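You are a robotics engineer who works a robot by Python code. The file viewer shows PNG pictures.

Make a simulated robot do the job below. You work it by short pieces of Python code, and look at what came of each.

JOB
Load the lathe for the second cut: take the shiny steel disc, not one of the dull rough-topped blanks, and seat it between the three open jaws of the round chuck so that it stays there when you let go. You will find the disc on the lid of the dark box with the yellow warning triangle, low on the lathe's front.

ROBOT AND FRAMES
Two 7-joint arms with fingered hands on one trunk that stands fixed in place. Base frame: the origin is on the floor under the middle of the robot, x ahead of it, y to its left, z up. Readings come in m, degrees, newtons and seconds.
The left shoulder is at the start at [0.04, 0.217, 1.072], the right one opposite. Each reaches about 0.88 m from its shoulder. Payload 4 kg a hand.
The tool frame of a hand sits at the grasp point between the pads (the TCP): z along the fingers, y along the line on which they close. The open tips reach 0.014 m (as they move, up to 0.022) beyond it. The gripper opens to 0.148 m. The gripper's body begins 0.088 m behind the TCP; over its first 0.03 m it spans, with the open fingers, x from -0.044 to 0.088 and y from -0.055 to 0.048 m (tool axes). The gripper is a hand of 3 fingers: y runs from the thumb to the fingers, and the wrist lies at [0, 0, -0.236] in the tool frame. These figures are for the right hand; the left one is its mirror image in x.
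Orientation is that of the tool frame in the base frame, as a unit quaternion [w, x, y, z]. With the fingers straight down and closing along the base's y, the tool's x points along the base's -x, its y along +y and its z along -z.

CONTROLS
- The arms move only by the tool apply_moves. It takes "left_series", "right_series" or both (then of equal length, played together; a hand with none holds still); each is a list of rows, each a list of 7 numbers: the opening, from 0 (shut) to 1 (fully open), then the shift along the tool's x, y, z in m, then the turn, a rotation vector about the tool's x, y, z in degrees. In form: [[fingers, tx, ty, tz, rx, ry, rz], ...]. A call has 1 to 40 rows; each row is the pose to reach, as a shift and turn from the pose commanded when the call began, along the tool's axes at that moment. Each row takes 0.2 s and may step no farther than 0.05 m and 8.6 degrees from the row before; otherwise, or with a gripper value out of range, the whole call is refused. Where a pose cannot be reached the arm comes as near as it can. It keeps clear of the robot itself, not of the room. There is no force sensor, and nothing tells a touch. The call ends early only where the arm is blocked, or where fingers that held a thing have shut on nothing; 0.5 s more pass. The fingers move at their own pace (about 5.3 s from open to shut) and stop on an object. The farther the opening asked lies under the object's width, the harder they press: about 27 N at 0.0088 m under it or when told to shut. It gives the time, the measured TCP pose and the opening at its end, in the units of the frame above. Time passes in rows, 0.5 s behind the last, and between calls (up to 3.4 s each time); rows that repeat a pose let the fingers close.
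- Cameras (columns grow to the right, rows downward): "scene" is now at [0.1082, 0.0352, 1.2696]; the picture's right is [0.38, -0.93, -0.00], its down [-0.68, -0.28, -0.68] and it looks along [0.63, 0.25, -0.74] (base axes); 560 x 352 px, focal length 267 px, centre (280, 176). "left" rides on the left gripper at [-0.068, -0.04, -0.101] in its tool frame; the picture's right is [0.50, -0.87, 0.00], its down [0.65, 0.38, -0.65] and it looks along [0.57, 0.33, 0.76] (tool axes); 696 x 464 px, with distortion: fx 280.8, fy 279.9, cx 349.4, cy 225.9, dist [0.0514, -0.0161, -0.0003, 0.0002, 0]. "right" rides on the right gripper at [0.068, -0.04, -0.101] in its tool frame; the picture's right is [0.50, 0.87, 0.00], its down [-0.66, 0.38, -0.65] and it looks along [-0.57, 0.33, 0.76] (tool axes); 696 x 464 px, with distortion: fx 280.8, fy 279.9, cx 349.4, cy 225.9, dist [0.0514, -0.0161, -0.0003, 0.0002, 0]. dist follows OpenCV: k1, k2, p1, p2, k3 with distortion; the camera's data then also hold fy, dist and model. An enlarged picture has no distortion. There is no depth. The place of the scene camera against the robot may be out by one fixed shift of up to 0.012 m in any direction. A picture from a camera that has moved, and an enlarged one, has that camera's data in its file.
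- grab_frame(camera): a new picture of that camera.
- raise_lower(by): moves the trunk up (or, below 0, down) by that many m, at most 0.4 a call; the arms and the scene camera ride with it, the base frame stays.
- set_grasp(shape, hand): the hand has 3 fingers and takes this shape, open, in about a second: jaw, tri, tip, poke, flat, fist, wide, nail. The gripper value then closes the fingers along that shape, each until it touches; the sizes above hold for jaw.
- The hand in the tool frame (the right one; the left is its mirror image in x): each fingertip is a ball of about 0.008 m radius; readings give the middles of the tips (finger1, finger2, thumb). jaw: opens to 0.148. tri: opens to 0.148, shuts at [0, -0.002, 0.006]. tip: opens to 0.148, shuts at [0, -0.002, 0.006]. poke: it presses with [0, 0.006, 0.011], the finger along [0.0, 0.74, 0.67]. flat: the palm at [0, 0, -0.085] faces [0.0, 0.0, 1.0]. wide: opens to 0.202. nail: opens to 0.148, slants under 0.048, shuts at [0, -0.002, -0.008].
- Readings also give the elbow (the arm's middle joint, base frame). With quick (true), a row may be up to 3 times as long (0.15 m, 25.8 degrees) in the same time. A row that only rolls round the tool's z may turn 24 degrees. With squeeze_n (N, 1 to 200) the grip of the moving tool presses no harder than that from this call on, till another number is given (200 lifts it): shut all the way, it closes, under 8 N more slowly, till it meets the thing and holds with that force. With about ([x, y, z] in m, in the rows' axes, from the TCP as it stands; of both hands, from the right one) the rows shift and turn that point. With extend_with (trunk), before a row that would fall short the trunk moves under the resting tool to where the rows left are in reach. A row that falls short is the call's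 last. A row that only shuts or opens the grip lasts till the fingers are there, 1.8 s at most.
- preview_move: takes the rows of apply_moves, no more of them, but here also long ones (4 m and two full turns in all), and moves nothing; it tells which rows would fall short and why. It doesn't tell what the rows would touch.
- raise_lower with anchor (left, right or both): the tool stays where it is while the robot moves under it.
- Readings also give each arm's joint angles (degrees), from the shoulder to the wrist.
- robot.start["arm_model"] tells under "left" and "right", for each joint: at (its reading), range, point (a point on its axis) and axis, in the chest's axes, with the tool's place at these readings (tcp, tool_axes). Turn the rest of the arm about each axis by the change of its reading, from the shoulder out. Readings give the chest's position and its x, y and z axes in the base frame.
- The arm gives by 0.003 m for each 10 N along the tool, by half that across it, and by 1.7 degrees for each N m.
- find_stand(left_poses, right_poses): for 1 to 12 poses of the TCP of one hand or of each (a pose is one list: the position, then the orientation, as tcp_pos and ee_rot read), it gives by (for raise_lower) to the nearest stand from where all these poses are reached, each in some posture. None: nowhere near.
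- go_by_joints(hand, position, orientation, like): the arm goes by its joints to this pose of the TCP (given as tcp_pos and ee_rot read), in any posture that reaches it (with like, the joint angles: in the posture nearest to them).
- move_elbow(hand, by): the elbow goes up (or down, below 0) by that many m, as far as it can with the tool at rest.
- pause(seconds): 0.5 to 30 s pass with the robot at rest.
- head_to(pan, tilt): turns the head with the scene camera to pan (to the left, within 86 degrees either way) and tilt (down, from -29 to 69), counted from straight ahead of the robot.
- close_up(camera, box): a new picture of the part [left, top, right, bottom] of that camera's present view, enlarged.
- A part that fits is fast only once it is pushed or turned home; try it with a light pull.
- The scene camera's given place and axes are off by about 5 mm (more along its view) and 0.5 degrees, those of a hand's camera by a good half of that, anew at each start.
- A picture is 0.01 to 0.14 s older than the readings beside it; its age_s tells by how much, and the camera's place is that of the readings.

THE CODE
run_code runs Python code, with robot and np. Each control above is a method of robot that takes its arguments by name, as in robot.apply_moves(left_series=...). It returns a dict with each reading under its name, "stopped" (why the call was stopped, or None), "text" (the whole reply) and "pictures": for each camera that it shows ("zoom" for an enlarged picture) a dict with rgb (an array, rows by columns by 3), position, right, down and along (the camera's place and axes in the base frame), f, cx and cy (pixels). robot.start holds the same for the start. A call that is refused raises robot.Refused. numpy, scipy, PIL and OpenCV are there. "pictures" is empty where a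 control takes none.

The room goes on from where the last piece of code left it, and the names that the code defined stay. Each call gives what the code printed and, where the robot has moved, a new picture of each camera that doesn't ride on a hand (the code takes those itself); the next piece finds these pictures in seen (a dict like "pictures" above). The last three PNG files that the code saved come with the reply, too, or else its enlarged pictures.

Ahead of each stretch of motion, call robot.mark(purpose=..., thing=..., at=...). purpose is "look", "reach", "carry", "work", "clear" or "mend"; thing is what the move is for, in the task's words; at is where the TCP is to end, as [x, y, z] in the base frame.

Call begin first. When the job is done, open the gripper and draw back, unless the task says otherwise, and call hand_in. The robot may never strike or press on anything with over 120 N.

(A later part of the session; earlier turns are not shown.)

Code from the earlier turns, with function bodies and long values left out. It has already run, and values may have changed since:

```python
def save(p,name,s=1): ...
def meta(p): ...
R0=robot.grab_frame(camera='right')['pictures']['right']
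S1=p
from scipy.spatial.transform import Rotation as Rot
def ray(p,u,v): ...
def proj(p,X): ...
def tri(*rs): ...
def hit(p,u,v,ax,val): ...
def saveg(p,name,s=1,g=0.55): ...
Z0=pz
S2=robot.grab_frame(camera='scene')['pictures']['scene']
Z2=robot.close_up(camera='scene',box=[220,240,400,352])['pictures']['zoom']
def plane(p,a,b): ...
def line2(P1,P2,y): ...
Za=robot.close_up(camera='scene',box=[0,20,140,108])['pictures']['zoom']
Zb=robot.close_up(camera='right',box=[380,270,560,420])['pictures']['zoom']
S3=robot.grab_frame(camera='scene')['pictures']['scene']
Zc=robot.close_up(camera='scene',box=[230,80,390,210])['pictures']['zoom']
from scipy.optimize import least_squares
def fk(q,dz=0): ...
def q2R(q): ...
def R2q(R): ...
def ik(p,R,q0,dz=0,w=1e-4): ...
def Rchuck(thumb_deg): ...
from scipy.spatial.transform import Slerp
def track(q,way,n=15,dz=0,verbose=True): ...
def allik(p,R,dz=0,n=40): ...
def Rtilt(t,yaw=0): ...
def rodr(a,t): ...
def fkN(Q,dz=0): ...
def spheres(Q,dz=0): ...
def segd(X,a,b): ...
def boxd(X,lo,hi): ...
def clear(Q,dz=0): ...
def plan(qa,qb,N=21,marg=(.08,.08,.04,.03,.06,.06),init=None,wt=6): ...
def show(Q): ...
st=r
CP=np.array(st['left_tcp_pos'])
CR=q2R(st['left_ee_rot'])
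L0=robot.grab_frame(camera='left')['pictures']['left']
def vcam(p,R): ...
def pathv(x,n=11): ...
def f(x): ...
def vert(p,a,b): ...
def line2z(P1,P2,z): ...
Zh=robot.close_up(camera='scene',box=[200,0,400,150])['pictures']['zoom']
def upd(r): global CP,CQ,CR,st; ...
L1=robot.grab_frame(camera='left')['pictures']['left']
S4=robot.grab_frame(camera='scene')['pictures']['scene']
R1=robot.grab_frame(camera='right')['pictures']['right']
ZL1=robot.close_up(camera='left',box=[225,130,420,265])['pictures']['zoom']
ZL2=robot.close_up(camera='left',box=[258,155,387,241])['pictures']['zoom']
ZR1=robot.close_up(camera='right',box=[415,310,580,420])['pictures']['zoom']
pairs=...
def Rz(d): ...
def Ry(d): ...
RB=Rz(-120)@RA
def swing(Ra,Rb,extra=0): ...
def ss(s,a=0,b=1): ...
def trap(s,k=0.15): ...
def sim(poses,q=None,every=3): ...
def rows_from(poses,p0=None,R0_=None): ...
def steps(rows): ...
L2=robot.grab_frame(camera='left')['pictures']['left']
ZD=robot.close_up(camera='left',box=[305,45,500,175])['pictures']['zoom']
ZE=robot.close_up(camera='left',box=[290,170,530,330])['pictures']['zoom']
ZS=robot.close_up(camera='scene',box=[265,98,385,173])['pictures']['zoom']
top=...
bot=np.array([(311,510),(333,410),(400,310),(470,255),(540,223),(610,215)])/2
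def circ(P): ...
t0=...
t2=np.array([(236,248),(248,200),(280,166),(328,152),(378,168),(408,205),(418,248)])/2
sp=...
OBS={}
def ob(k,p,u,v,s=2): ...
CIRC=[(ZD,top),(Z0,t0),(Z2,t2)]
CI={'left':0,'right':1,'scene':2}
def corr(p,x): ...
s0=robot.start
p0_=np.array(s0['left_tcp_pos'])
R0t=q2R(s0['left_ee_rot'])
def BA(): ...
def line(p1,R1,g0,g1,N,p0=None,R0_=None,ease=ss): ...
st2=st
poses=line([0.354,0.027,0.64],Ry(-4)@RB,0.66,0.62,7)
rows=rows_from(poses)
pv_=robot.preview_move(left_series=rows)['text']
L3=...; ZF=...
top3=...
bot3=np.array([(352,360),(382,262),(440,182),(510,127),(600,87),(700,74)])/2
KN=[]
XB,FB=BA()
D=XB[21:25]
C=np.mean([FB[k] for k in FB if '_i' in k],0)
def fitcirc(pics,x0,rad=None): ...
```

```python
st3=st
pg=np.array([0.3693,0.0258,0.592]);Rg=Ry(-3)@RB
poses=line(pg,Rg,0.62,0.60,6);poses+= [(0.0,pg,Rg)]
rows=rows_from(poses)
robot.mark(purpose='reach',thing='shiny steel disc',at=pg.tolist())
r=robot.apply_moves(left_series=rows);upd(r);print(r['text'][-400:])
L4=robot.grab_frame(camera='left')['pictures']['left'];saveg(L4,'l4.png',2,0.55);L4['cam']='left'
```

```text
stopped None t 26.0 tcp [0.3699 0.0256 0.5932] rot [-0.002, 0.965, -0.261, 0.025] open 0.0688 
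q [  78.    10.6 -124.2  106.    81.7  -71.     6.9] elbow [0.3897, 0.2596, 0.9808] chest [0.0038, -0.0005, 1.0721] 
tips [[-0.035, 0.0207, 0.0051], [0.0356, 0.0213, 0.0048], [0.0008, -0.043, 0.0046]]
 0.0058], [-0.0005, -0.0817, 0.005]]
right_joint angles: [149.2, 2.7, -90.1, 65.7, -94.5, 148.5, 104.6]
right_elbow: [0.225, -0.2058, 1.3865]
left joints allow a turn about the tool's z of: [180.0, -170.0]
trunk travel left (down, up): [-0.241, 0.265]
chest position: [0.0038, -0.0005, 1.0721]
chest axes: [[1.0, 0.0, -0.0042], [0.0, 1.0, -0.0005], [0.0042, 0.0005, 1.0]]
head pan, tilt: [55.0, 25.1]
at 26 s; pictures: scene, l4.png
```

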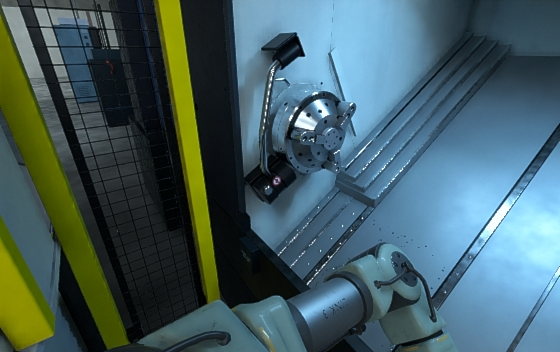

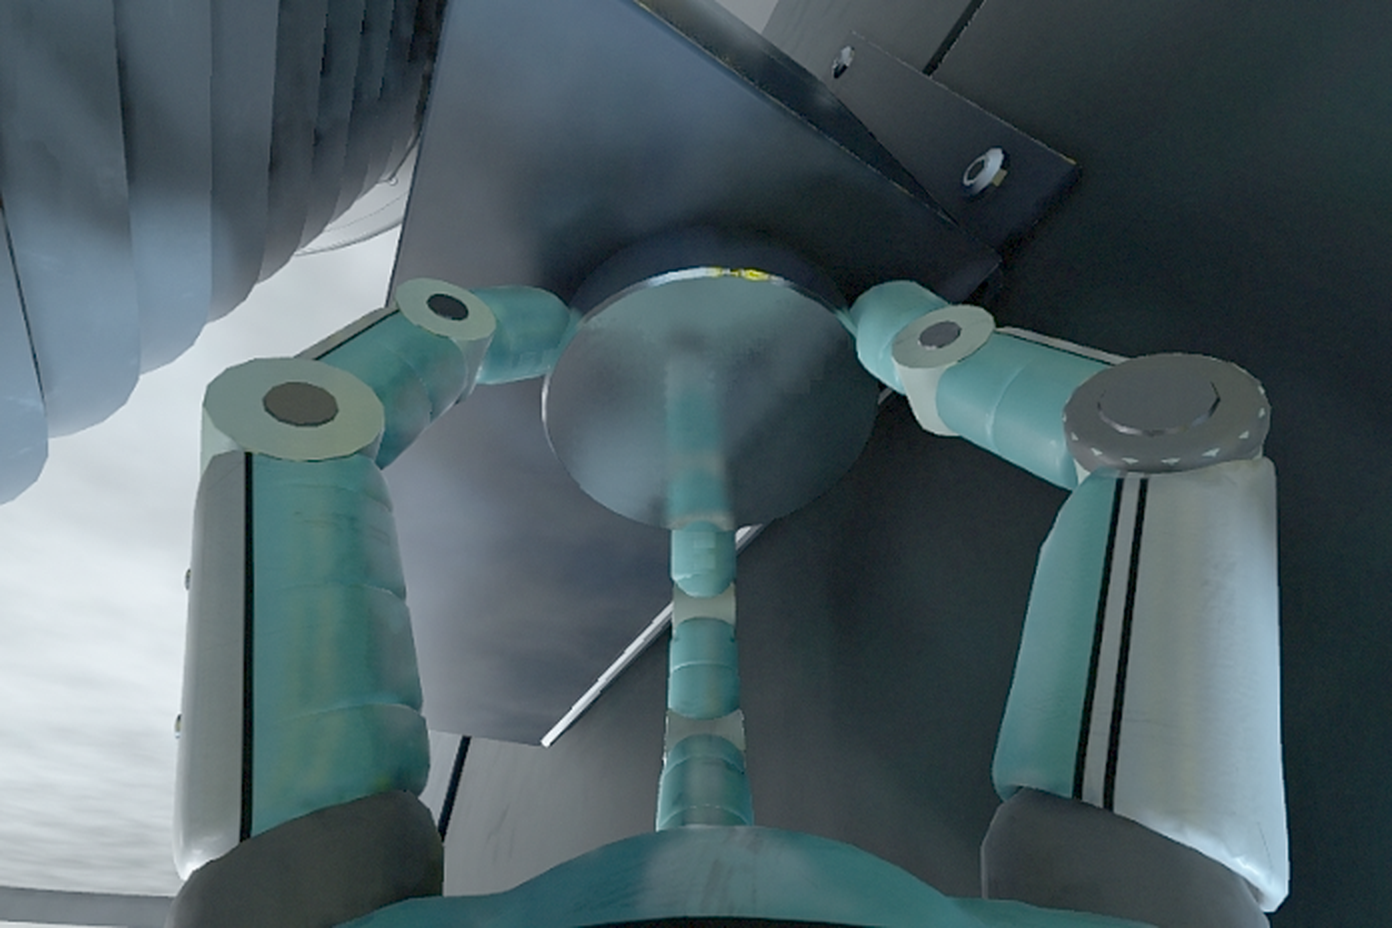

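```python
st4=st
ZG=robot.close_up(camera='left',box=[225,105,480,275])['pictures']['zoom'];saveg(ZG,'zg.png',2,0.5);ZG['cam']='left'
ZG2=robot.close_up(camera='left',box=[250,125,370,205])['pictures']['zoom'];saveg(ZG2,'zg2.png',1.5,0.5)
```

```text
at 26 s; pictures: zg.png, zg2.png
```

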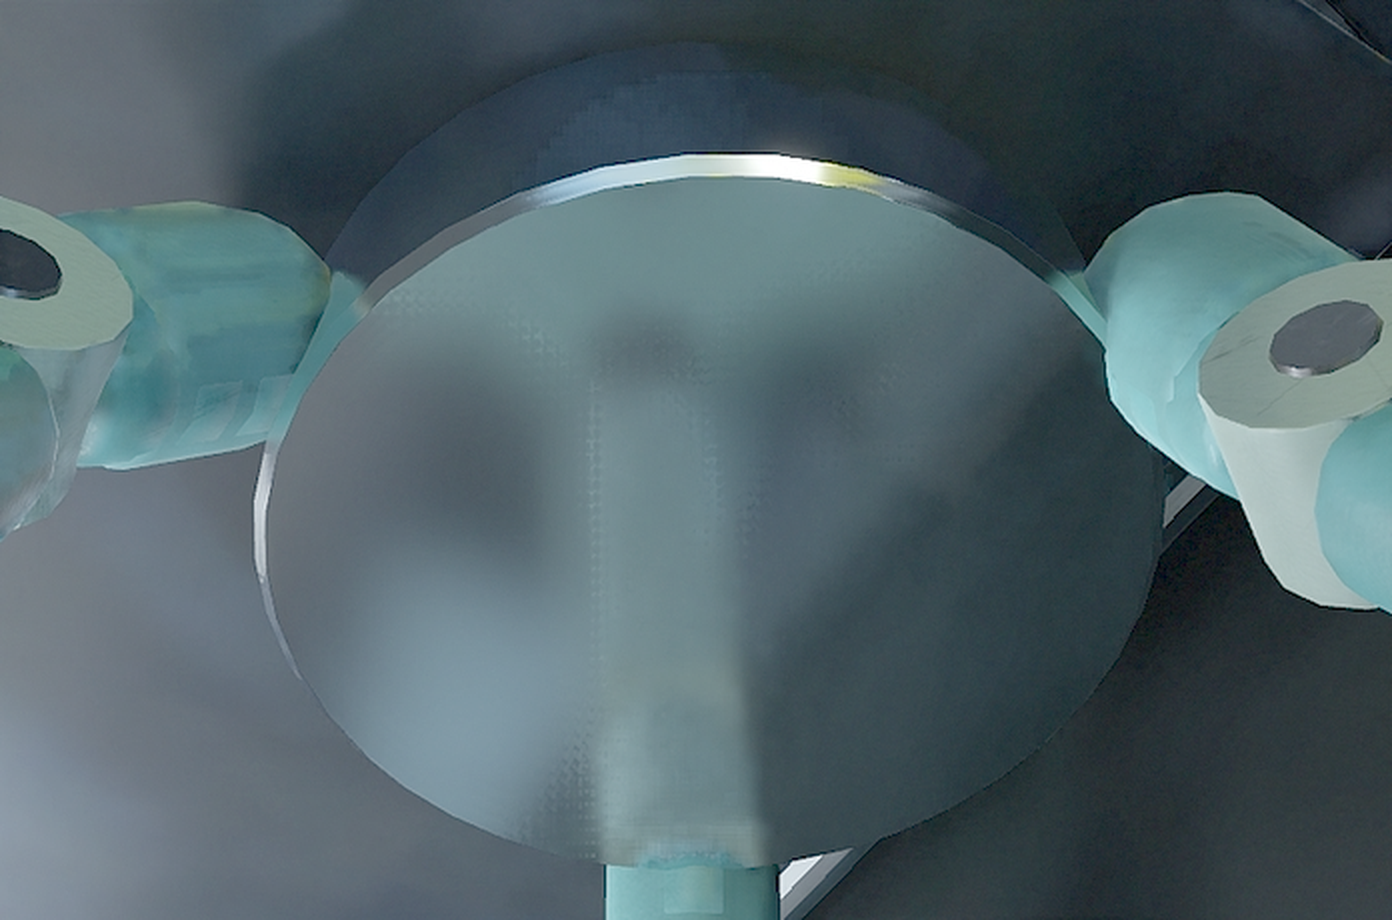

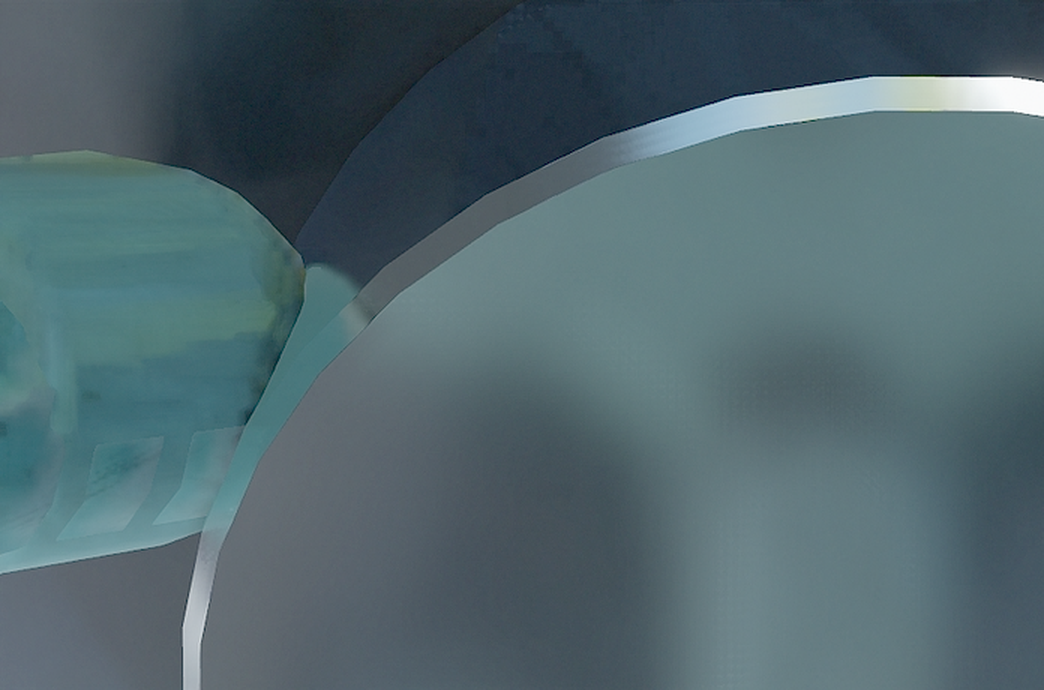

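```python
top4=np.array([(252,520),(263,445),(365,290),(410,252),(470,215),(527,190),(600,167),(683,154),(778,154),(850,166),(940,195),(1020,243),(1163,500),(1158,560),(1128,638),(1050,737),(965,799),(878,840),(810,857),(605,863),(500,833),(410,789),(335,725),(297,675),(260,580)])/2
bot4=np.array([(330,255),(365,198),(420,143),(485,97),(560,64),(690,42)])/2
q=corr(ZG,XB)
for rad in (0.036,0.0374):
    c,n,_,sd=fitcirc([(q,top4)],(D[:3],[0,0,1]),rad);print(rad,c,n,sd,'tool',CR.T@(c-CP),CR.T@n)
    s=least_squares(lambda h:[np.linalg.norm(hit(q,u,v,2,c[2]-h[0])[:2]-c[:2])-rad for u,v in bot4],[0.02]);print('thick',s.x)
ob('hingeR',L4,546,742);ob('plate',L4,1082,168);ob('screw',L4,987,171);ob('lidc',L4,1003,261);ob('screw2',L4,843,62)
XB,FB=BA()
C=np.mean([FB[k] for k in FB if '_i' in k],0);print('jaw centre',C)
Rc=Rchuck(108)@(RB.T@Rg)
print(Rc[:,2])
for x in (0.66,0.67,0.68,0.69):
    print(x,robot.find_stand(left_poses=[[x,0.635,1.057]+R2q(Rc)])['text'],ik(np.array([x,0.635,1.057]),Rc,np.array([89,30,-85,34,34,-115,-33.])))
```

```text
0.036 [0.3687 0.0306 0.5967] [-0.0124  0.0157  0.9998] 0.10367385851284656 tool [-0.0034 -0.0038 -0.0036] [ 0.0286 -0.0242 -0.9993]
thick [0.0189]
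0.0374 [0.3704 0.028  0.5931] [-0.0124  0.0157  0.9998] 0.1077056196737556 tool [-0.0007 -0.0023  0.0001] [ 0.0286 -0.0242 -0.9993]
thick [0.0196]
cost 110.28182851666311 296
left [-0.0013 -0.0018  0.0016] [-0.3414 -0.068  -0.1141]
right [-0.0003  0.0014  0.0043] [-0.2189  0.0212 -0.2164]
scene [-0.0019 -0.001   0.0022] [-0.1603 -0.1902 -0.2669]
shift [-0.0019  0.0028  0.0007] disc [0.3699 0.0265 0.595  0.0366] [0.0008 0.001  0.0016 0.0002]
jaw centre [0.669  0.6441 1.0575]
[0.035  0.9986 0.0389]
0.66 by: None (array([  87.6963,   28.4356,  -89.4921,   27.29  ,   30.4439, -105.1944,  -36.6517]), np.float64(7.874023218029936e-08))
0.67 by: None (array([ 87.9061,  21.1271, -90.7621,  10.8886,  26.024 , -92.6606, -41.647 ]), np.float64(0.002481875546861944))
0.68 by: None (array([ 87.9007,  20.9821, -90.2485,  10.8875,  25.155 , -91.7056, -42.139 ]), np.float64(0.010178950410333953))
0.69 by: None (array([ 87.9347,  20.8444, -90.208 ,  10.8884,  24.7373, -90.7529, -42.5741]), np.float64(0.017894017529145243))
at 26 s; pictures: scene
```

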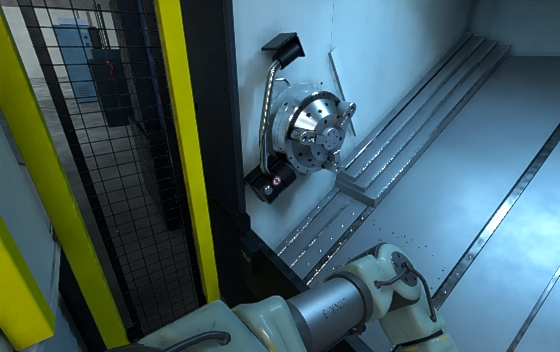

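```python
for yaw in (0,2,4,6,8,10,13,16):
    out=[]
    for x in (0.655,0.665,0.675):
        Rt=Rz(-yaw)@Rchuck(108);p_=np.array([x,0.635,1.055])
        out.append((robot.find_stand(left_poses=[p_.tolist()+R2q(Rt)])['text'],round(float(np.linalg.norm(p_-0.236*Rt[:,2]-[0.04,0.216,1.072])),4)))
    print(yaw,out)
def carry(pe,Re,N=30):
    P=line([0.345,0.03,0.78],Ry(-8)@RB,0,0,8,ease=lambda s:s)
    pa,Ra=P[-1][1],P[-1][2];fn,an,roll=swing(Ra,Re);wa=pa-.236*Ra[:,2];wb=np.array(pe)-.236*Re[:,2]
    for i in range(1,N+1):
        s=i/N;R=fn(s,s);P.append((0,wa+(wb-wa)*s+.236*R[:,2],R))
    return P
for yaw in (2,4,6,8):
    Rt=Rz(-yaw)@Rchuck(108);P=carry([0.665,0.56,1.055],Rt,24)+[(0,np.array([0.667,y,1.055]),Rt) for y in (0.58,0.6,0.61,0.62,0.63,0.64)]
    print(yaw,robot.preview_move(left_series=rows_from(P))['text'])
```

```text
0 [('by: None', 0.6419), ('by: None', 0.6515), ('by: None', 0.6611)]
2 [('by: None', 0.634), ('by: None', 0.6436), ('by: None', 0.6532)]
4 [('by: None', 0.6263), ('by: None', 0.6359), ('by: None', 0.6454)]
6 [('by: None', 0.6187), ('by: None', 0.6282), ('by: None', 0.6378)]
8 [('by: 0.0', 0.6112), ('by: None', 0.6207), ('by: None', 0.6302)]
10 [('by: 0.0', 0.6038), ('by: 0.0', 0.6133), ('by: None', 0.6229)]
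13 [('by: 0.0', 0.5931), ('by: 0.0', 0.6026), ('by: 0.0', 0.6121)]
16 [('by: 0.0', 0.5828), ('by: 0.0', 0.5922), ('by: 0.0', 0.6017)]
2 every row is in reach
left fingertips at the last pose, as now bent (base frame): [[0.637, 0.644, 1.027], [0.705, 0.642, 1.049], [0.65, 0.644, 1.099]]
4 every row is in reach
left fingertips at the last pose, as now bent (base frame): [[0.637, 0.645, 1.027], [0.705, 0.641, 1.049], [0.651, 0.644, 1.099]]
6 every row is in reach
left fingertips at the last pose, as now bent (base frame): [[0.638, 0.646, 1.027], [0.705, 0.639, 1.049], [0.651, 0.645, 1.099]]
8 every row is in reach
left fingertips at the last pose, as now bent (base frame): [[0.638, 0.647, 1.027], [0.705, 0.638, 1.049], [0.651, 0.645, 1.099]]
at 26 s; pictures: scene
```

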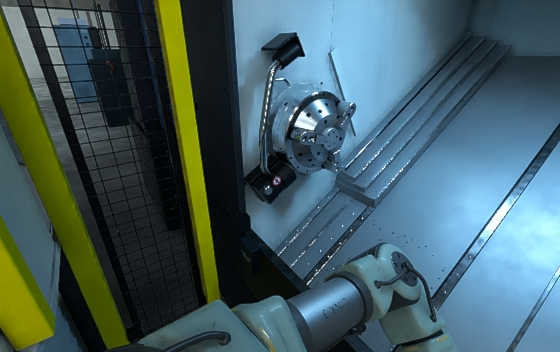

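```python
# rows count from the commanded pose
PC,RC=CP.copy(),CR.copy()
p5=PC+np.array([-0.009,0.001,0.05])
poses=line(p5,RC,0,0,5)
robot.mark(purpose='carry',thing='shiny steel disc',at=[0.666,0.635,1.055])
r=robot.apply_moves(left_series=rows_from(poses));upd(r)
ZH=robot.close_up(camera='left',box=[225,105,480,275])['pictures']['zoom'];saveg(ZH,'zh.png',2,0.5);ZH['cam']='left'
```

```text
stopped None t 27.5 tcp [0.3613 0.0258 0.6428] rot [-0.003, 0.965, -0.26, 0.025] open 0.0687 
q [  84.4   11.  -123.2  114.    86.1  -73.7   11.9] elbow [0.3992, 0.2606, 1.0199] chest [0.006, -0.0003, 1.0721] 
tips [[-0.0344, 0.0215, 0.0063], [0.0356, 0.0213, 0.0048], [0.0008, -0.043, 0.0046]]
at 27 s; pictures: scene, zh.png
```

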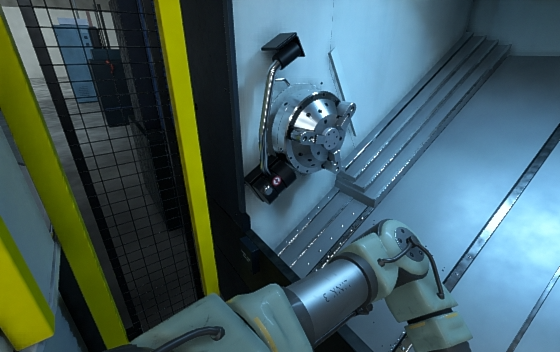

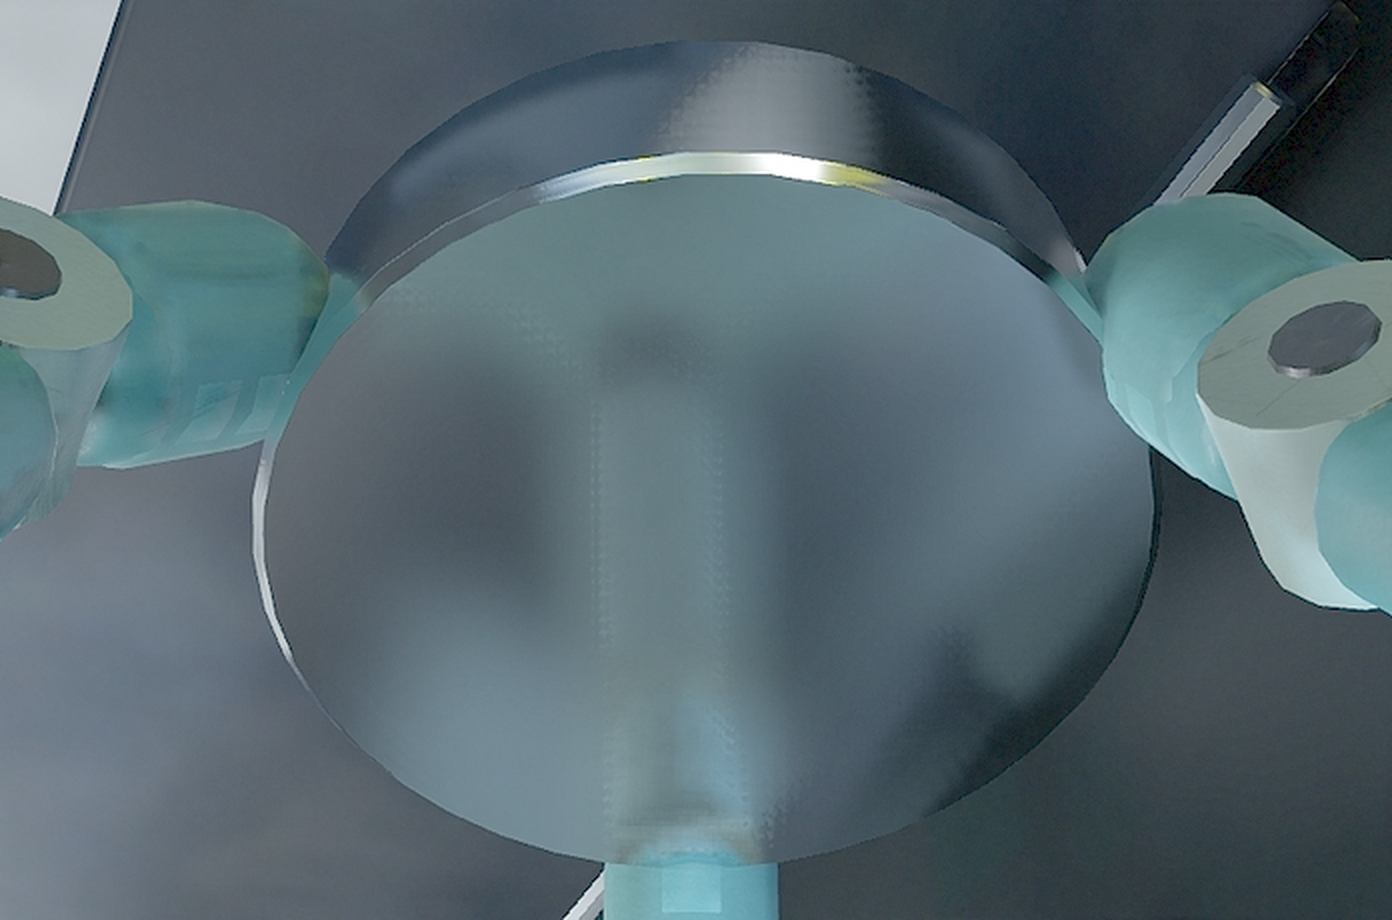

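```python
def bez(P,s):
    P=[np.array(p,float) for p in P]
    while len(P)>1: P=[a+(b-a)*s for a,b in zip(P,P[1:])]
    return P[0]
Rins=Rz(-0.7)@Rc;print(Rins[:,2])
pe=np.array([0.662,0.565,1.055])
fn,an,roll=swing(CR,Rins);print(an,roll)
wa=CP-.236*CR[:,2];wb=pe-.236*Rins[:,2]
N=30;poses=[]
for i in range(1,N+1):
    s=trap(i/N,0.18);R=fn(ss(s,0.1,0.92),ss(s,0.25,0.95));w=bez([wa,wa+[-0.06,0.0,0.21],wb+[-0.17,-0.22,0.0],wb],s)
    poses.append((0,w+.236*R[:,2],R))
Q=sim(poses,every=2);rows=rows_from(poses);print(steps(rows))
print([np.round(p[1],3).tolist() for p in poses[:14]])
print(robot.preview_move(left_series=rows)['text'])
```

```text
[0.0472 0.9981 0.0389]
92.50411164052484 -42.41627517870129
0 [  86.   11. -123.  115.   88.  -74.   11.] [0.36 0.03 0.65] z [ 0.05 -0.01 -1.  ] cam [ 0.36 -0.58 -0.74] el [0.4  0.26 1.03] [ 0.21  0.2   0.11 -0.03  0.27  0.31]
1 [  89.   12. -122.  118.   90.  -75.   13.] [0.35 0.03 0.68] z [ 0.05 -0.01 -1.  ] cam [ 0.36 -0.58 -0.74] el [0.4  0.26 1.05] [ 0.2   0.2   0.1  -0.02  0.26  0.31]
2 [  94.   12. -121.  122.   95.  -75.   14.] [0.35 0.03 0.71] z [ 0.05  0.   -1.  ] cam [ 0.36 -0.57 -0.74] el [0.4  0.27 1.08] [ 0.18  0.19  0.1  -0.02  0.26  0.31]
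3 [ 100.   13. -121.  124.  103.  -78.   13.] [0.36 0.06 0.75] z [ 0.05  0.08 -1.  ] cam [ 0.37 -0.51 -0.78] el [0.4  0.27 1.12] [ 0.16  0.19  0.11 -0.02  0.25  0.3 ]
4 [ 107.   14. -124.  124.  112.  -83.   10.] [0.37 0.1  0.78] z [ 0.06  0.22 -0.97] cam [ 0.38 -0.38 -0.85] el [0.39 0.28 1.16] [ 0.14  0.18  0.12 -0.02  0.25  0.29]
5 [ 114.   14. -130.  122.  120.  -89.    9.] [0.39 0.16 0.81] z [ 0.07  0.41 -0.91] cam [ 0.43 -0.19 -0.89] el [0.38 0.28 1.2 ] [ 0.12  0.17  0.14 -0.    0.25  0.29]
6 [ 120.   13. -138.  119.  127.  -96.    9.] [0.42 0.23 0.85] z [ 0.07  0.61 -0.79] cam [ 0.49  0.05 -0.88] el [0.36 0.28 1.23] [0.1  0.16 0.16 0.04 0.26 0.3 ]
7 [ 125.   10. -147.  114.  130. -103.   11.] [0.45 0.29 0.9 ] z [ 0.07  0.78 -0.63] cam [ 0.55  0.29 -0.79] el [0.35 0.27 1.26] [0.08 0.15 0.15 0.08 0.25 0.3 ]
8 [ 124.   15. -147.  108.  134. -125.   22.] [0.48 0.35 0.95] z [ 0.07  0.9  -0.43] cam [ 0.6   0.5  -0.63] el [0.35 0.3  1.25] [0.11 0.16 0.16 0.13 0.2  0.25]
9 [ 121.   19. -147.  100.  135. -144.   32.] [0.52 0.4  0.99] z [ 0.06  0.97 -0.24] cam [ 0.64  0.64 -0.44] el [0.35 0.32 1.23] [0.14 0.18 0.17 0.17 0.15 0.21]
10 [ 118.   22. -147.   90.  130. -154.   35.] [0.55 0.44 1.03] z [ 0.05  1.   -0.08] cam [ 0.66  0.71 -0.26] el [0.36 0.34 1.21] [0.16 0.19 0.18 0.21 0.11 0.18]
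11 [ 112.   26. -140.   77.  115. -156.   28.] [0.59 0.48 1.05] z [0.05 1.   0.02] cam [ 0.68  0.73 -0.14] el [0.36 0.36 1.18] [0.2  0.2  0.18 0.24 0.07 0.16]
12 [ 105.   27. -134.   61.   91. -139.    5.] [0.63 0.53 1.06] z [0.05 1.   0.04] cam [ 0.68  0.73 -0.11] el [0.37 0.37 1.14] [0.21 0.21 0.18 0.25 0.02 0.16]
13 [ 102.   25. -134.   48.   80. -124.  -10.] [0.65 0.56 1.06] z [0.05 1.   0.04] cam [ 0.68  0.73 -0.11] el [0.38 0.35 1.12] [ 0.21  0.21  0.18  0.26 -0.01  0.16]
14 [ 101.   24. -135.   42.   78. -118.  -14.] [0.66 0.56 1.06] z [0.05 1.   0.04] cam [ 0.68  0.73 -0.11] el [0.38 0.34 1.11] [ 0.21  0.21  0.18  0.27 -0.02  0.17]
(np.float64(0.042475502372137715), np.float64(7.720971758555017))
[[0.361, 0.026, 0.645], [0.359, 0.026, 0.652], [0.356, 0.026, 0.663], [0.353, 0.027, 0.678], [0.351, 0.028, 0.696], [0.35, 0.032, 0.714], [0.352, 0.043, 0.731], [0.356, 0.058, 0.747], [0.362, 0.079, 0.762], [0.37, 0.104, 0.777], [0.379, 0.132, 0.793], [0.39, 0.163, 0.81], [0.402, 0.195, 0.829], [0.416, 0.228, 0.849]]
every row is in reach
left fingertips at the last pose, as now bent (base frame): [[0.633, 0.573, 1.026], [0.701, 0.568, 1.048], [0.647, 0.568, 1.098]]
at 27 s; pictures: scene
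```

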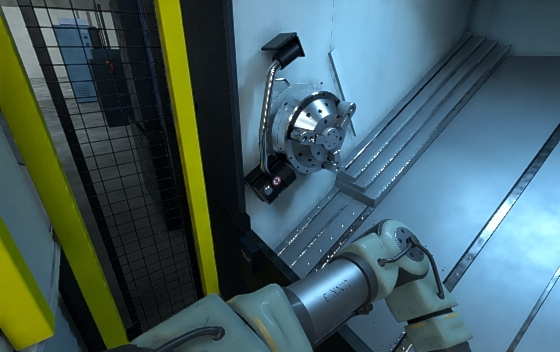

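```python
N=34;poses=[]
for i in range(1,N+1):
    s=trap(i/N,0.18);u=np.clip((s-0.1)/0.9,0,1);R=fn(0.5*ss(u)+0.5*u**1.5,ss(s,0.25,1));w=bez([wa,wa+[-0.06,0.0,0.21],wb+[-0.15,-0.22,0.0],wb],s)
    poses.append((0,w+.236*R[:,2],R))
rows=rows_from(poses);print(steps(rows));print([np.round(p[1],3).tolist() for p in poses[4:22:2]])
pv_=robot.preview_move(left_series=rows)['text'];print(pv_)
ok=all(p[1][0]<0.372 or p[1][2]>0.775 for p in poses)
if pv_.startswith('every') and ok:
    robot.mark(purpose='carry',thing='shiny steel disc',at=[0.666,0.635,1.055])
    r=robot.apply_moves(left_series=rows);upd(r)
    L5=robot.grab_frame(camera='left')['pictures']['left'];saveg(L5,'l5.png',2,0.8);L5['cam']='left'
    R5=robot.grab_frame(camera='right')['pictures']['right'];saveg(R5,'r5.png',1.5,0.8)
```

```text
(np.float64(0.03471314687058063), np.float64(5.692965841465618))
[[0.352, 0.027, 0.685], [0.351, 0.034, 0.718], [0.357, 0.054, 0.746], [0.37, 0.085, 0.771], [0.388, 0.125, 0.793], [0.411, 0.172, 0.817], [0.438, 0.223, 0.843], [0.467, 0.276, 0.871], [0.499, 0.329, 0.902]]
every row is in reach
left fingertips at the last pose, as now bent (base frame): [[0.633, 0.573, 1.026], [0.701, 0.568, 1.048], [0.647, 0.568, 1.098]]
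stopped None t 35.6 tcp [0.6606 0.5627 1.0571] rot [0.708, -0.688, -0.094, -0.13] open 0.0677 
q [  98.9   28.1 -121.6   47.4   70.5 -126.9  -12.6] elbow [0.37, 0.3667, 1.1091] chest [0.0061, 0.0029, 1.0712] 
tips [[-0.0367, 0.0227, 0.0058], [0.0357, 0.0235, 0.0046], [-0.0006, -0.0404, 0.0049]]
at 36 s; pictures: scene, l5.png, r5.png
```

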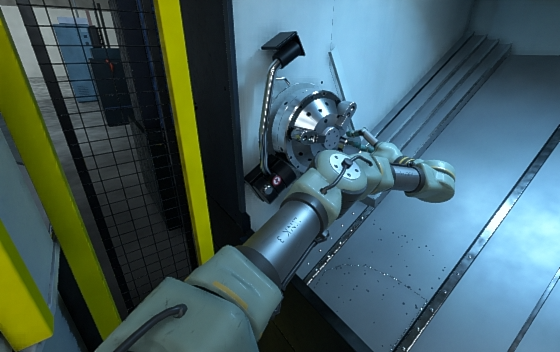

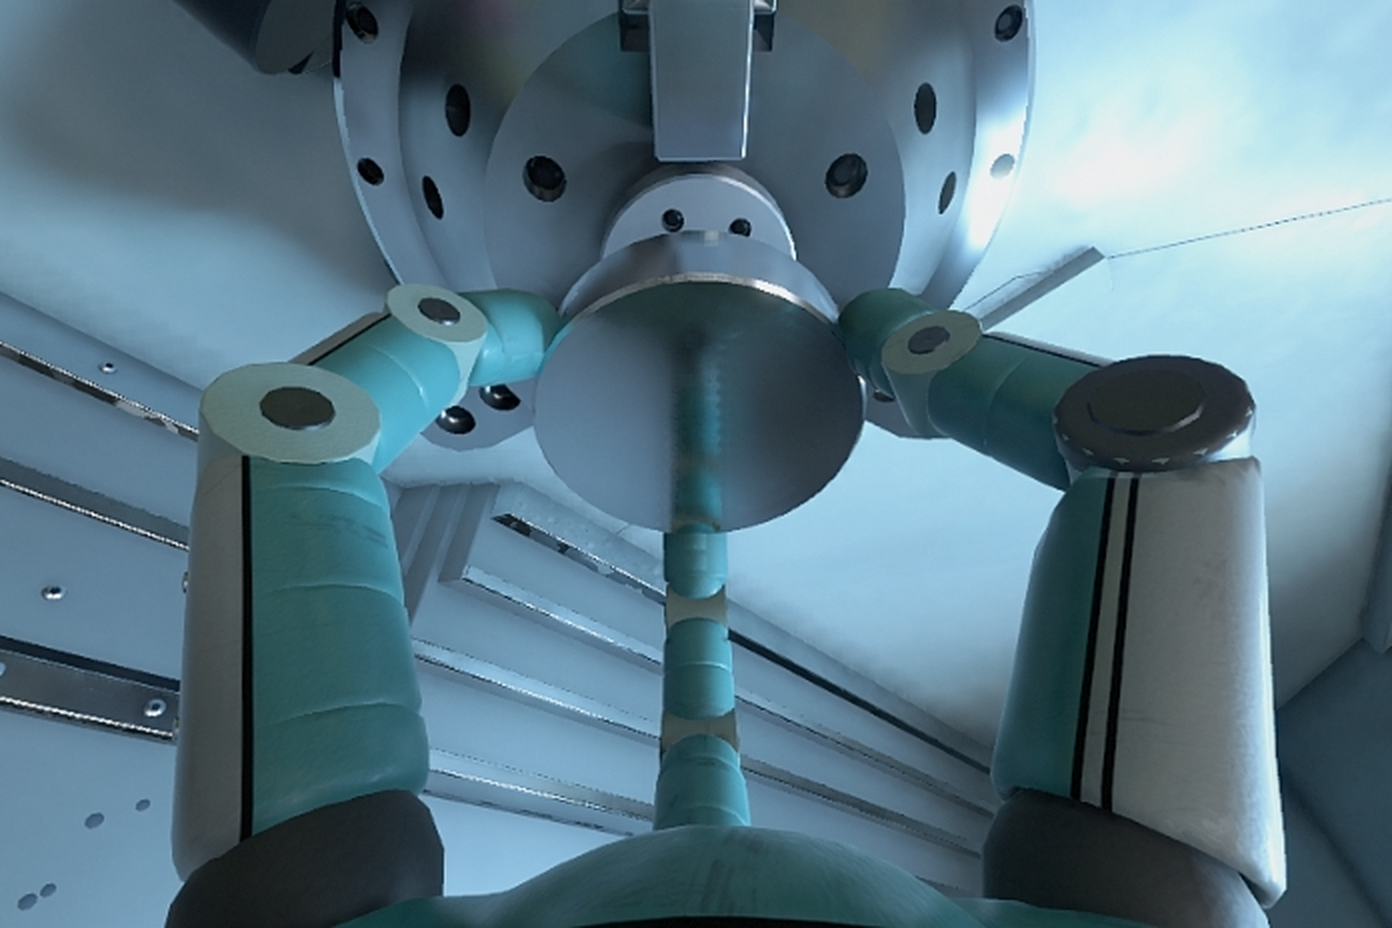

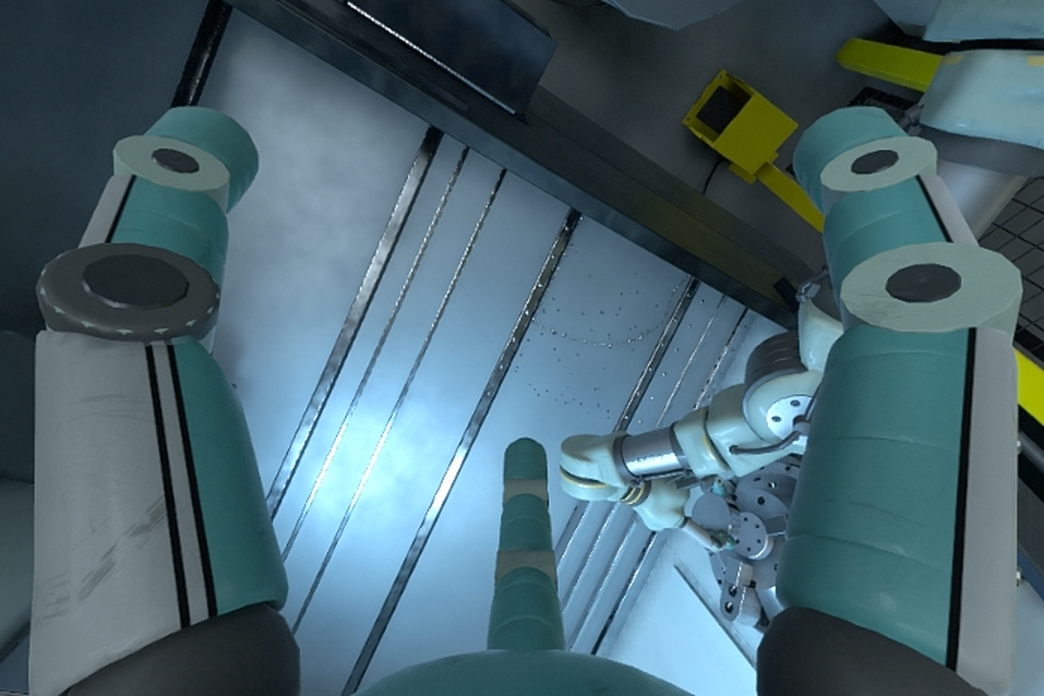

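```python
st5=st
ZI=robot.close_up(camera='left',box=[225,105,480,275])['pictures']['zoom'];saveg(ZI,'zi.png',2,0.7);ZI['cam']='left'
ZJ=robot.close_up(camera='left',box=[225,0,480,170])['pictures']['zoom'];saveg(ZJ,'zj.png',2,0.7);ZJ['cam']='left'
ZR5=robot.close_up(camera='right',box=[425,305,545,385])['pictures']['zoom'];saveg(ZR5,'zr5.png',2,0.8);ZR5['cam']='right'
```

```text
at 36 s; pictures: zi.png, zj.png, zr5.png
```

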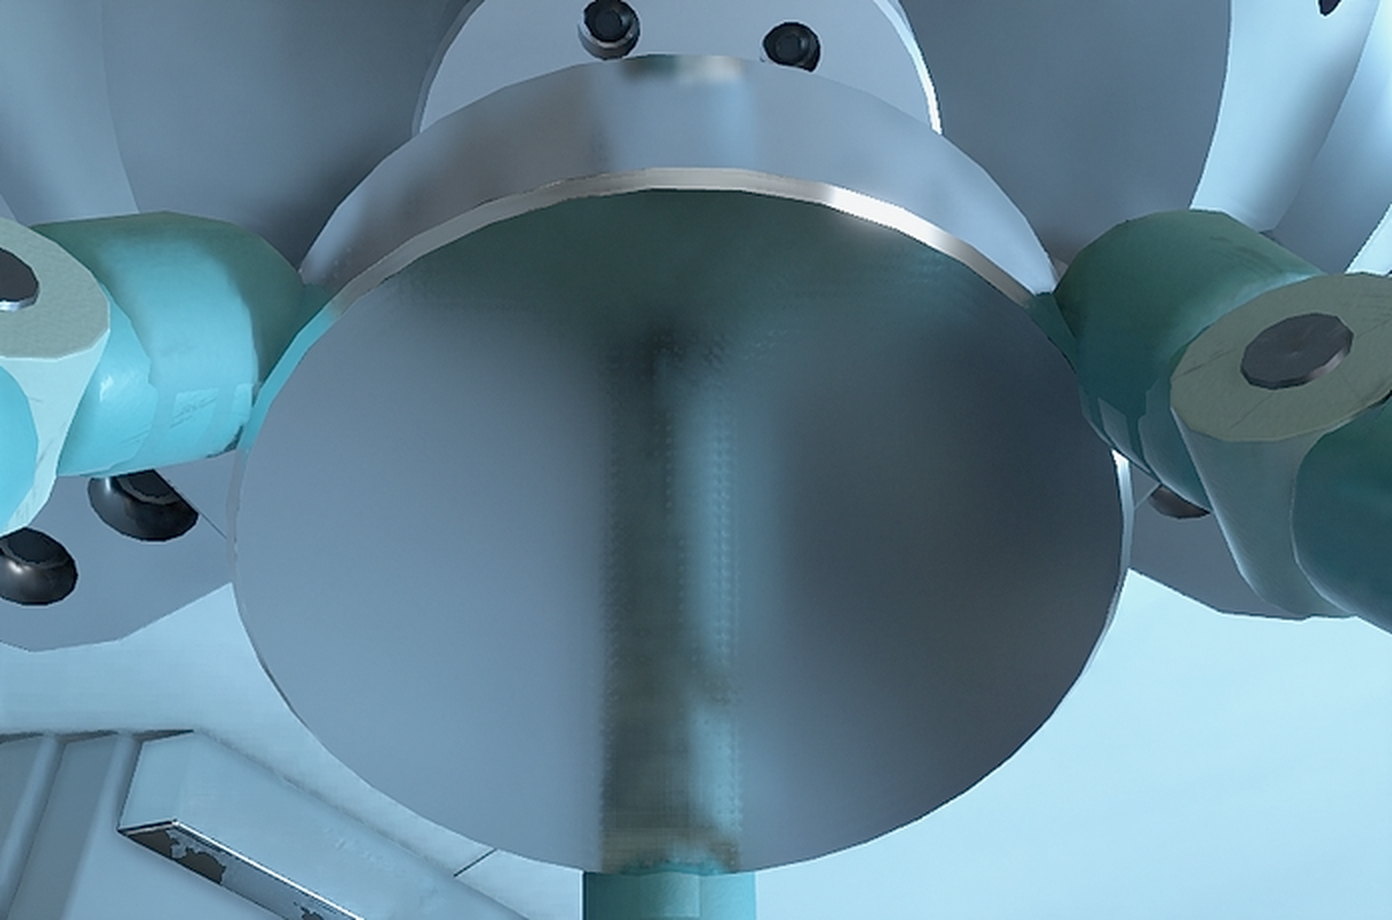

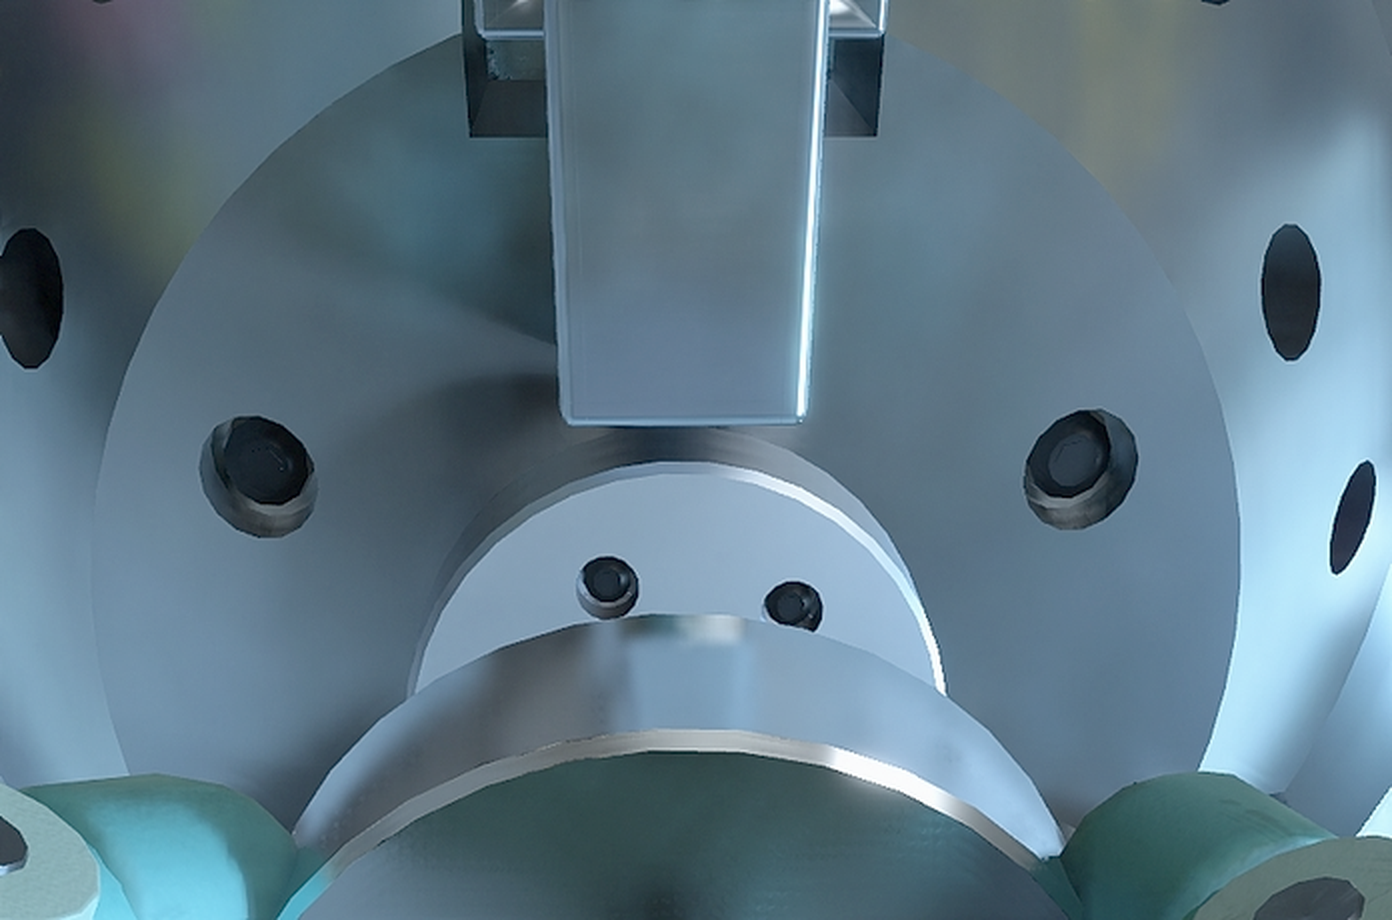

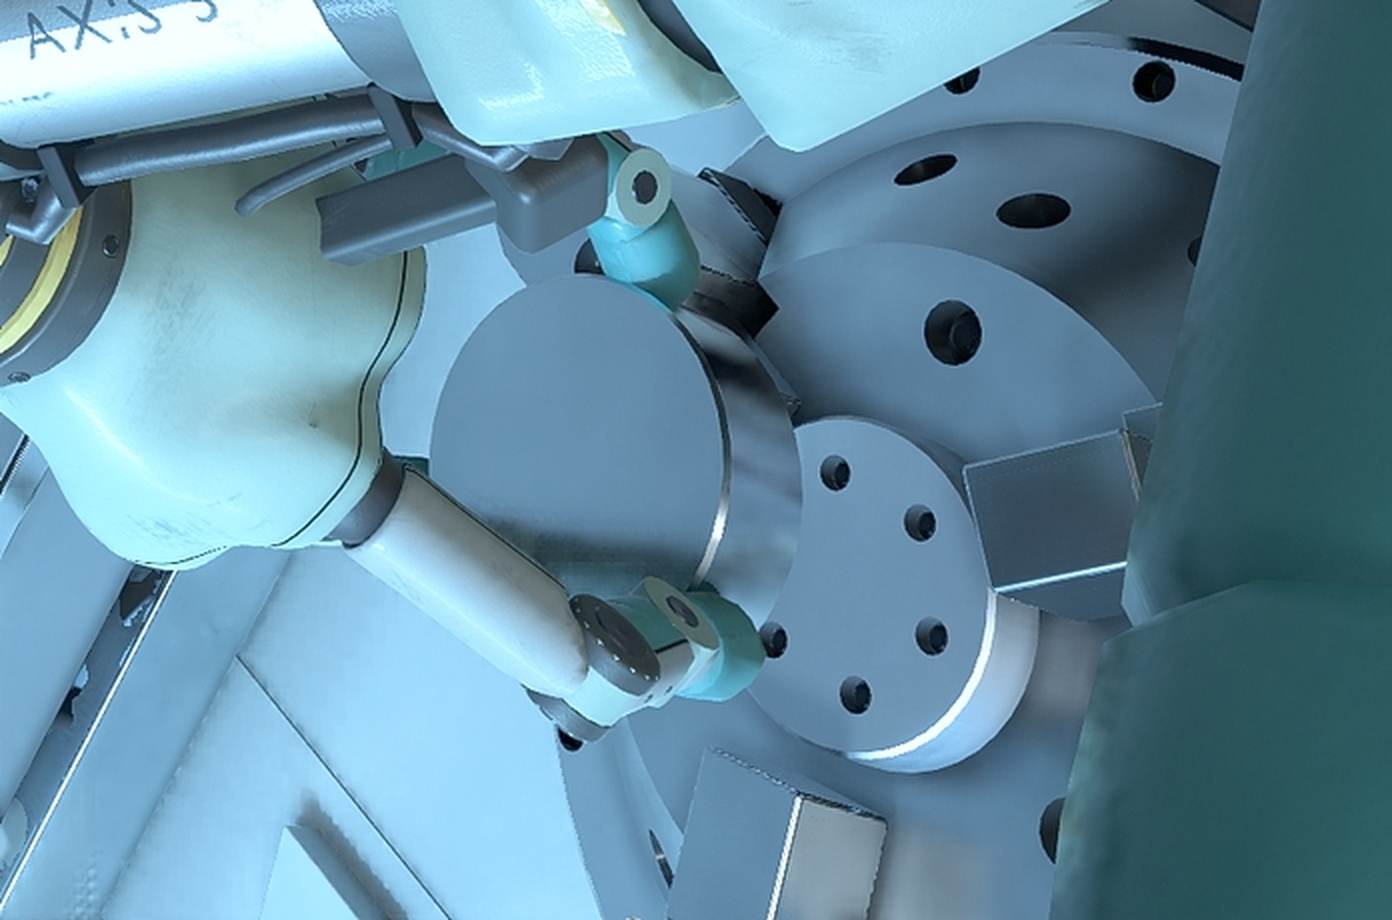

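```python
for k in ('screw','screw2'): OBS.pop(k,None)
ob('f2',ZJ,259,476);ob('f3',ZJ,1081,469);ob('f3',ZL2,486,656);ob('f3',ZS,566,223);ob('h3',ZJ,608,587);ob('h4',ZJ,793,610)
ob('near_i1',ZJ,804,421);ob('near_i2',ZJ,566,421);ob('lowbolt',ZI,33,566);ob('step2',ZI,120,830)
top5=np.array([(227,530),(238,452),(335,302),(400,250),(480,210),(565,181),(655,168),(745,169),(833,185),(930,222),(1033,293),(1133,515),(1126,590),(1098,660),(1050,720),(990,773),(920,819),(840,852),(758,870),(583,870),(500,851),(425,819),(350,770),(285,708),(240,620)])/2
bot5=np.array([(300,268),(337,207),(392,152),(460,107),(530,78),(610,58),(690,54),(770,62),(850,88),(915,122),(978,168),(1025,220),(1057,280)])/2
topR5=np.array([(431,440),(440,385),(470,328),(525,286),(590,273),(640,290),(690,330),(722,395),(731,460),(724,525),(700,580)])/2
botR5=np.array([(770,370),(793,425),(802,495),(795,560),(772,615)])/2
VIEWS={'L1':[L1,ZL1,ZL2],'L2':[L2,ZD,ZE],'L3':[L3,ZF],'L4':[L4,ZG],'L5':[L5,ZI,ZJ]}
HELD={'5':[(ZI,top5,0),(ZI,bot5,1),(ZR5,topR5,0),(ZR5,botR5,1)]}
H0={'5':CP.copy()}
def rays(q,pts):
    pts=np.asarray(pts)-0.25
    d=((pts[:,:1]-q['cx'])/q['f'])*np.array(q['right'])+((pts[:,1:]-q['cy'])/q['f'])*np.array(q['down'])+np.array(q['along'])
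    return np.array(q['position']),d/np.linalg.norm(d,axis=1)[:,None]
def cres(q,pts,c,n,rad):
    o,d=rays(q,pts);t=((c-o)@n)/(d@n);return (np.linalg.norm(o+d*t[:,None]-c,axis=1)-rad)/t
def BA2():
    keys=list(OBS);X0=np.array([tri(*[ray(p,*uv) for p,uv in OBS[k]])[0] for k in keys]);vk=list(VIEWS);hk=list(HELD)
    vid={id(p):i for i,k in enumerate(vk) for p in VIEWS[k]}
    sig=np.r_[[.003]*3,[np.radians(.3)]*3,[.003]*3,[np.radians(.3)]*3,[.004,.004,.007],[np.radians(.5)]*3,[.006]*3]
    nv=6*len(vk);nh=5*len(hk);sv=np.tile([.0006]*3+[np.radians(.15)]*3,len(vk))
    def cam(p,x):
        q=corr(p,x)
        if id(p) in vid:
            e=x[26+6*vid[id(p)]:][:6];Rr=Rot.from_rotvec(e[3:]).as_matrix();M=np.array([q['right'],q['down'],q['along']]).T
            t=q['position']+0.128*M[:,2];q['position']=t+Rr@(q['position']-t)+e[:3];q['right'],q['down'],q['along']=(Rr@M).T
        return q
    def f(x):
        cc={}
        def g(p):
            if id(p) not in cc: cc[id(p)]=cam(p,x)
            return cc[id(p)]
        res=[x[:21]/sig,x[26:26+nv]/sv];D=x[21:25];th=x[25];X=x[26+nv+nh:].reshape(-1,3)
        for k,Xk in zip(keys,X):
            for p,uv in OBS[k]: res.append((proj(g(p),Xk)[0]-uv)/p['f']/np.hypot(0.0007,0.0004/np.linalg.norm(X0[keys.index(k)]-p['position'])))
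        for p,pts in CIRC: res.append(cres(g(p),pts,D[:3],np.array([0,0,1.]),D[3])/0.002)
        for i,k in enumerate(hk):
            h=x[26+nv+5*i:][:5];n=np.array([h[3],1,h[4]]);n/=np.linalg.norm(n)
            for p,pts,b in HELD[k]: res.append(cres(g(p),pts,h[:3]+b*th*n,n,D[3])/(0.0015 if p['cam']=='left' else 0.0007))
        for p,Xk,uv,s_ in KN: res.append((proj(corr(p,x),Xk)[0]-uv)/s_)
        return np.concatenate(res)
    s=least_squares(f,np.r_[np.zeros(21),[.37,.025,.595,.037,.02],np.zeros(nv),np.concatenate([np.r_[H0[k],0,0] for k in hk]),X0.ravel()],x_scale=0.01,loss='soft_l1',f_scale=2)
    x=s.x;sd=np.sqrt(np.diag(np.linalg.inv(s.jac.T@s.jac)));print('cost',s.cost,len(s.fun))
    for c,i in CI.items(): print(c,x[6*i:6*i+3],np.degrees(x[6*i+3:6*i+6]))
    print('disc',x[21:26],sd[21:26]);Fk=dict(zip(keys,x[26+nv+nh:].reshape(-1,3)))
    H={k:x[26+nv+5*i:][:5] for i,k in enumerate(hk)};print('held',H)
    C=np.mean([Fk[k] for k in Fk if '_i' in k],0);B=np.mean([Fk['h%d'%i] for i in range(1,7)],0)
    Pt=np.array([Fk[k] for k in Fk if '_i' in k or '_o' in k]);n1=np.linalg.svd(Pt-Pt.mean(0))[2][2];n2=np.cross(Fk['f2']-Fk['f1'],Fk['f3']-Fk['f1']);n3=np.cross(Fk['upbolt']-Fk['lowbolt'],Fk['nearbolt']-Fk['lowbolt'])
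    print('jaw centre',C,'boss',B,[float(round(np.linalg.norm((Fk[j+'_i1']+Fk[j+'_i2'])/2-C),4)) for j in('low','up','near')],'normals',n1,n2/np.linalg.norm(n2),n3/np.linalg.norm(n3))
    return x,Fk,H,C,B,(lambda p:cam(p,x))
XB2,FB,H,C,B,camc=BA2()
print('tcp',CP,CR[:,2])
```

```text
cost 93.06932630443544 384
left [-0.0016 -0.0002  0.0015] [ 0.0461  0.0357 -0.3144]
right [-0.0006  0.0042  0.0092] [ 0.1031 -0.0325 -0.1642]
scene [-0.0016 -0.002   0.0029] [-0.6063 -0.0834 -0.1956]
disc [0.3709 0.0258 0.5921 0.0374 0.0202] [0.0009 0.001  0.0018 0.0002 0.0003]
held {'5': array([0.6616, 0.5645, 1.0547, 0.0111, 0.0096])}
jaw centre [0.6673 0.636  1.0563] boss [0.6669 0.6483 1.0565] [0.042, 0.0422, 0.0418] normals [0.0085 1.     0.0003] [0.0046 1.     0.0028] [ 0.0003 -1.     -0.0089]
tcp [0.6606 0.5627 1.0571] [0.0458 0.9983 0.036 ]
at 36 s; pictures: none, as the robot has not moved
```

```python
def Rx(d): return Rot.from_euler('x',d,degrees=True).as_matrix()
p6=CP+np.array([0.0053,0.042,0.0016]);R6=Rx(-0.4)@CR;print(R6[:,2])
rows=rows_from(line(p6,R6,0,0,6))
pv_=robot.preview_move(left_series=rows+rows_from([(0,p6+[0,d,0],R6) for d in (0.01,0.02,0.03)]))['text'];print(pv_)
if pv_.startswith('every'):
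    robot.mark(purpose='carry',thing='shiny steel disc',at=[0.666,0.626,1.0587])
    r=robot.apply_moves(left_series=rows);upd(r);st6=st
    ZK=robot.close_up(camera='left',box=[190,55,520,275])['pictures']['zoom'];saveg(ZK,'zk.png',2,0.7);ZK['cam']='left'
    ZR6=robot.close_up(camera='right',box=[435,315,555,395])['pictures']['zoom'];saveg(ZR6,'zr6.png',2,0.8);ZR6['cam']='right'
    ZS6=robot.close_up(camera='scene',box=[285,108,381,168])['pictures']['zoom'];saveg(ZS6,'zs6.png',2,0.8);ZS6['cam']='scene'
```

```text
[0.0458 0.9985 0.029 ]
every row is in reach
left fingertips at the last pose, as now bent (base frame): [[0.639, 0.645, 1.026], [0.706, 0.64, 1.047], [0.653, 0.641, 1.097]]
stopped None t 37.4 tcp [0.6653 0.6068 1.0597] rot [0.707, -0.689, -0.094, -0.129] open 0.0677 
q [  97.8   28.2 -123.3   38.5   64.  -113.8  -22. ] elbow [0.372, 0.3673, 1.1018] chest [0.0062, 0.003, 1.0712] 
tips [[-0.0367, 0.0227, 0.0058], [0.0358, 0.0238, 0.0048], [-0.0006, -0.0404, 0.0049]]
at 37 s; pictures: scene, zk.png, zr6.png, zs6.png
```

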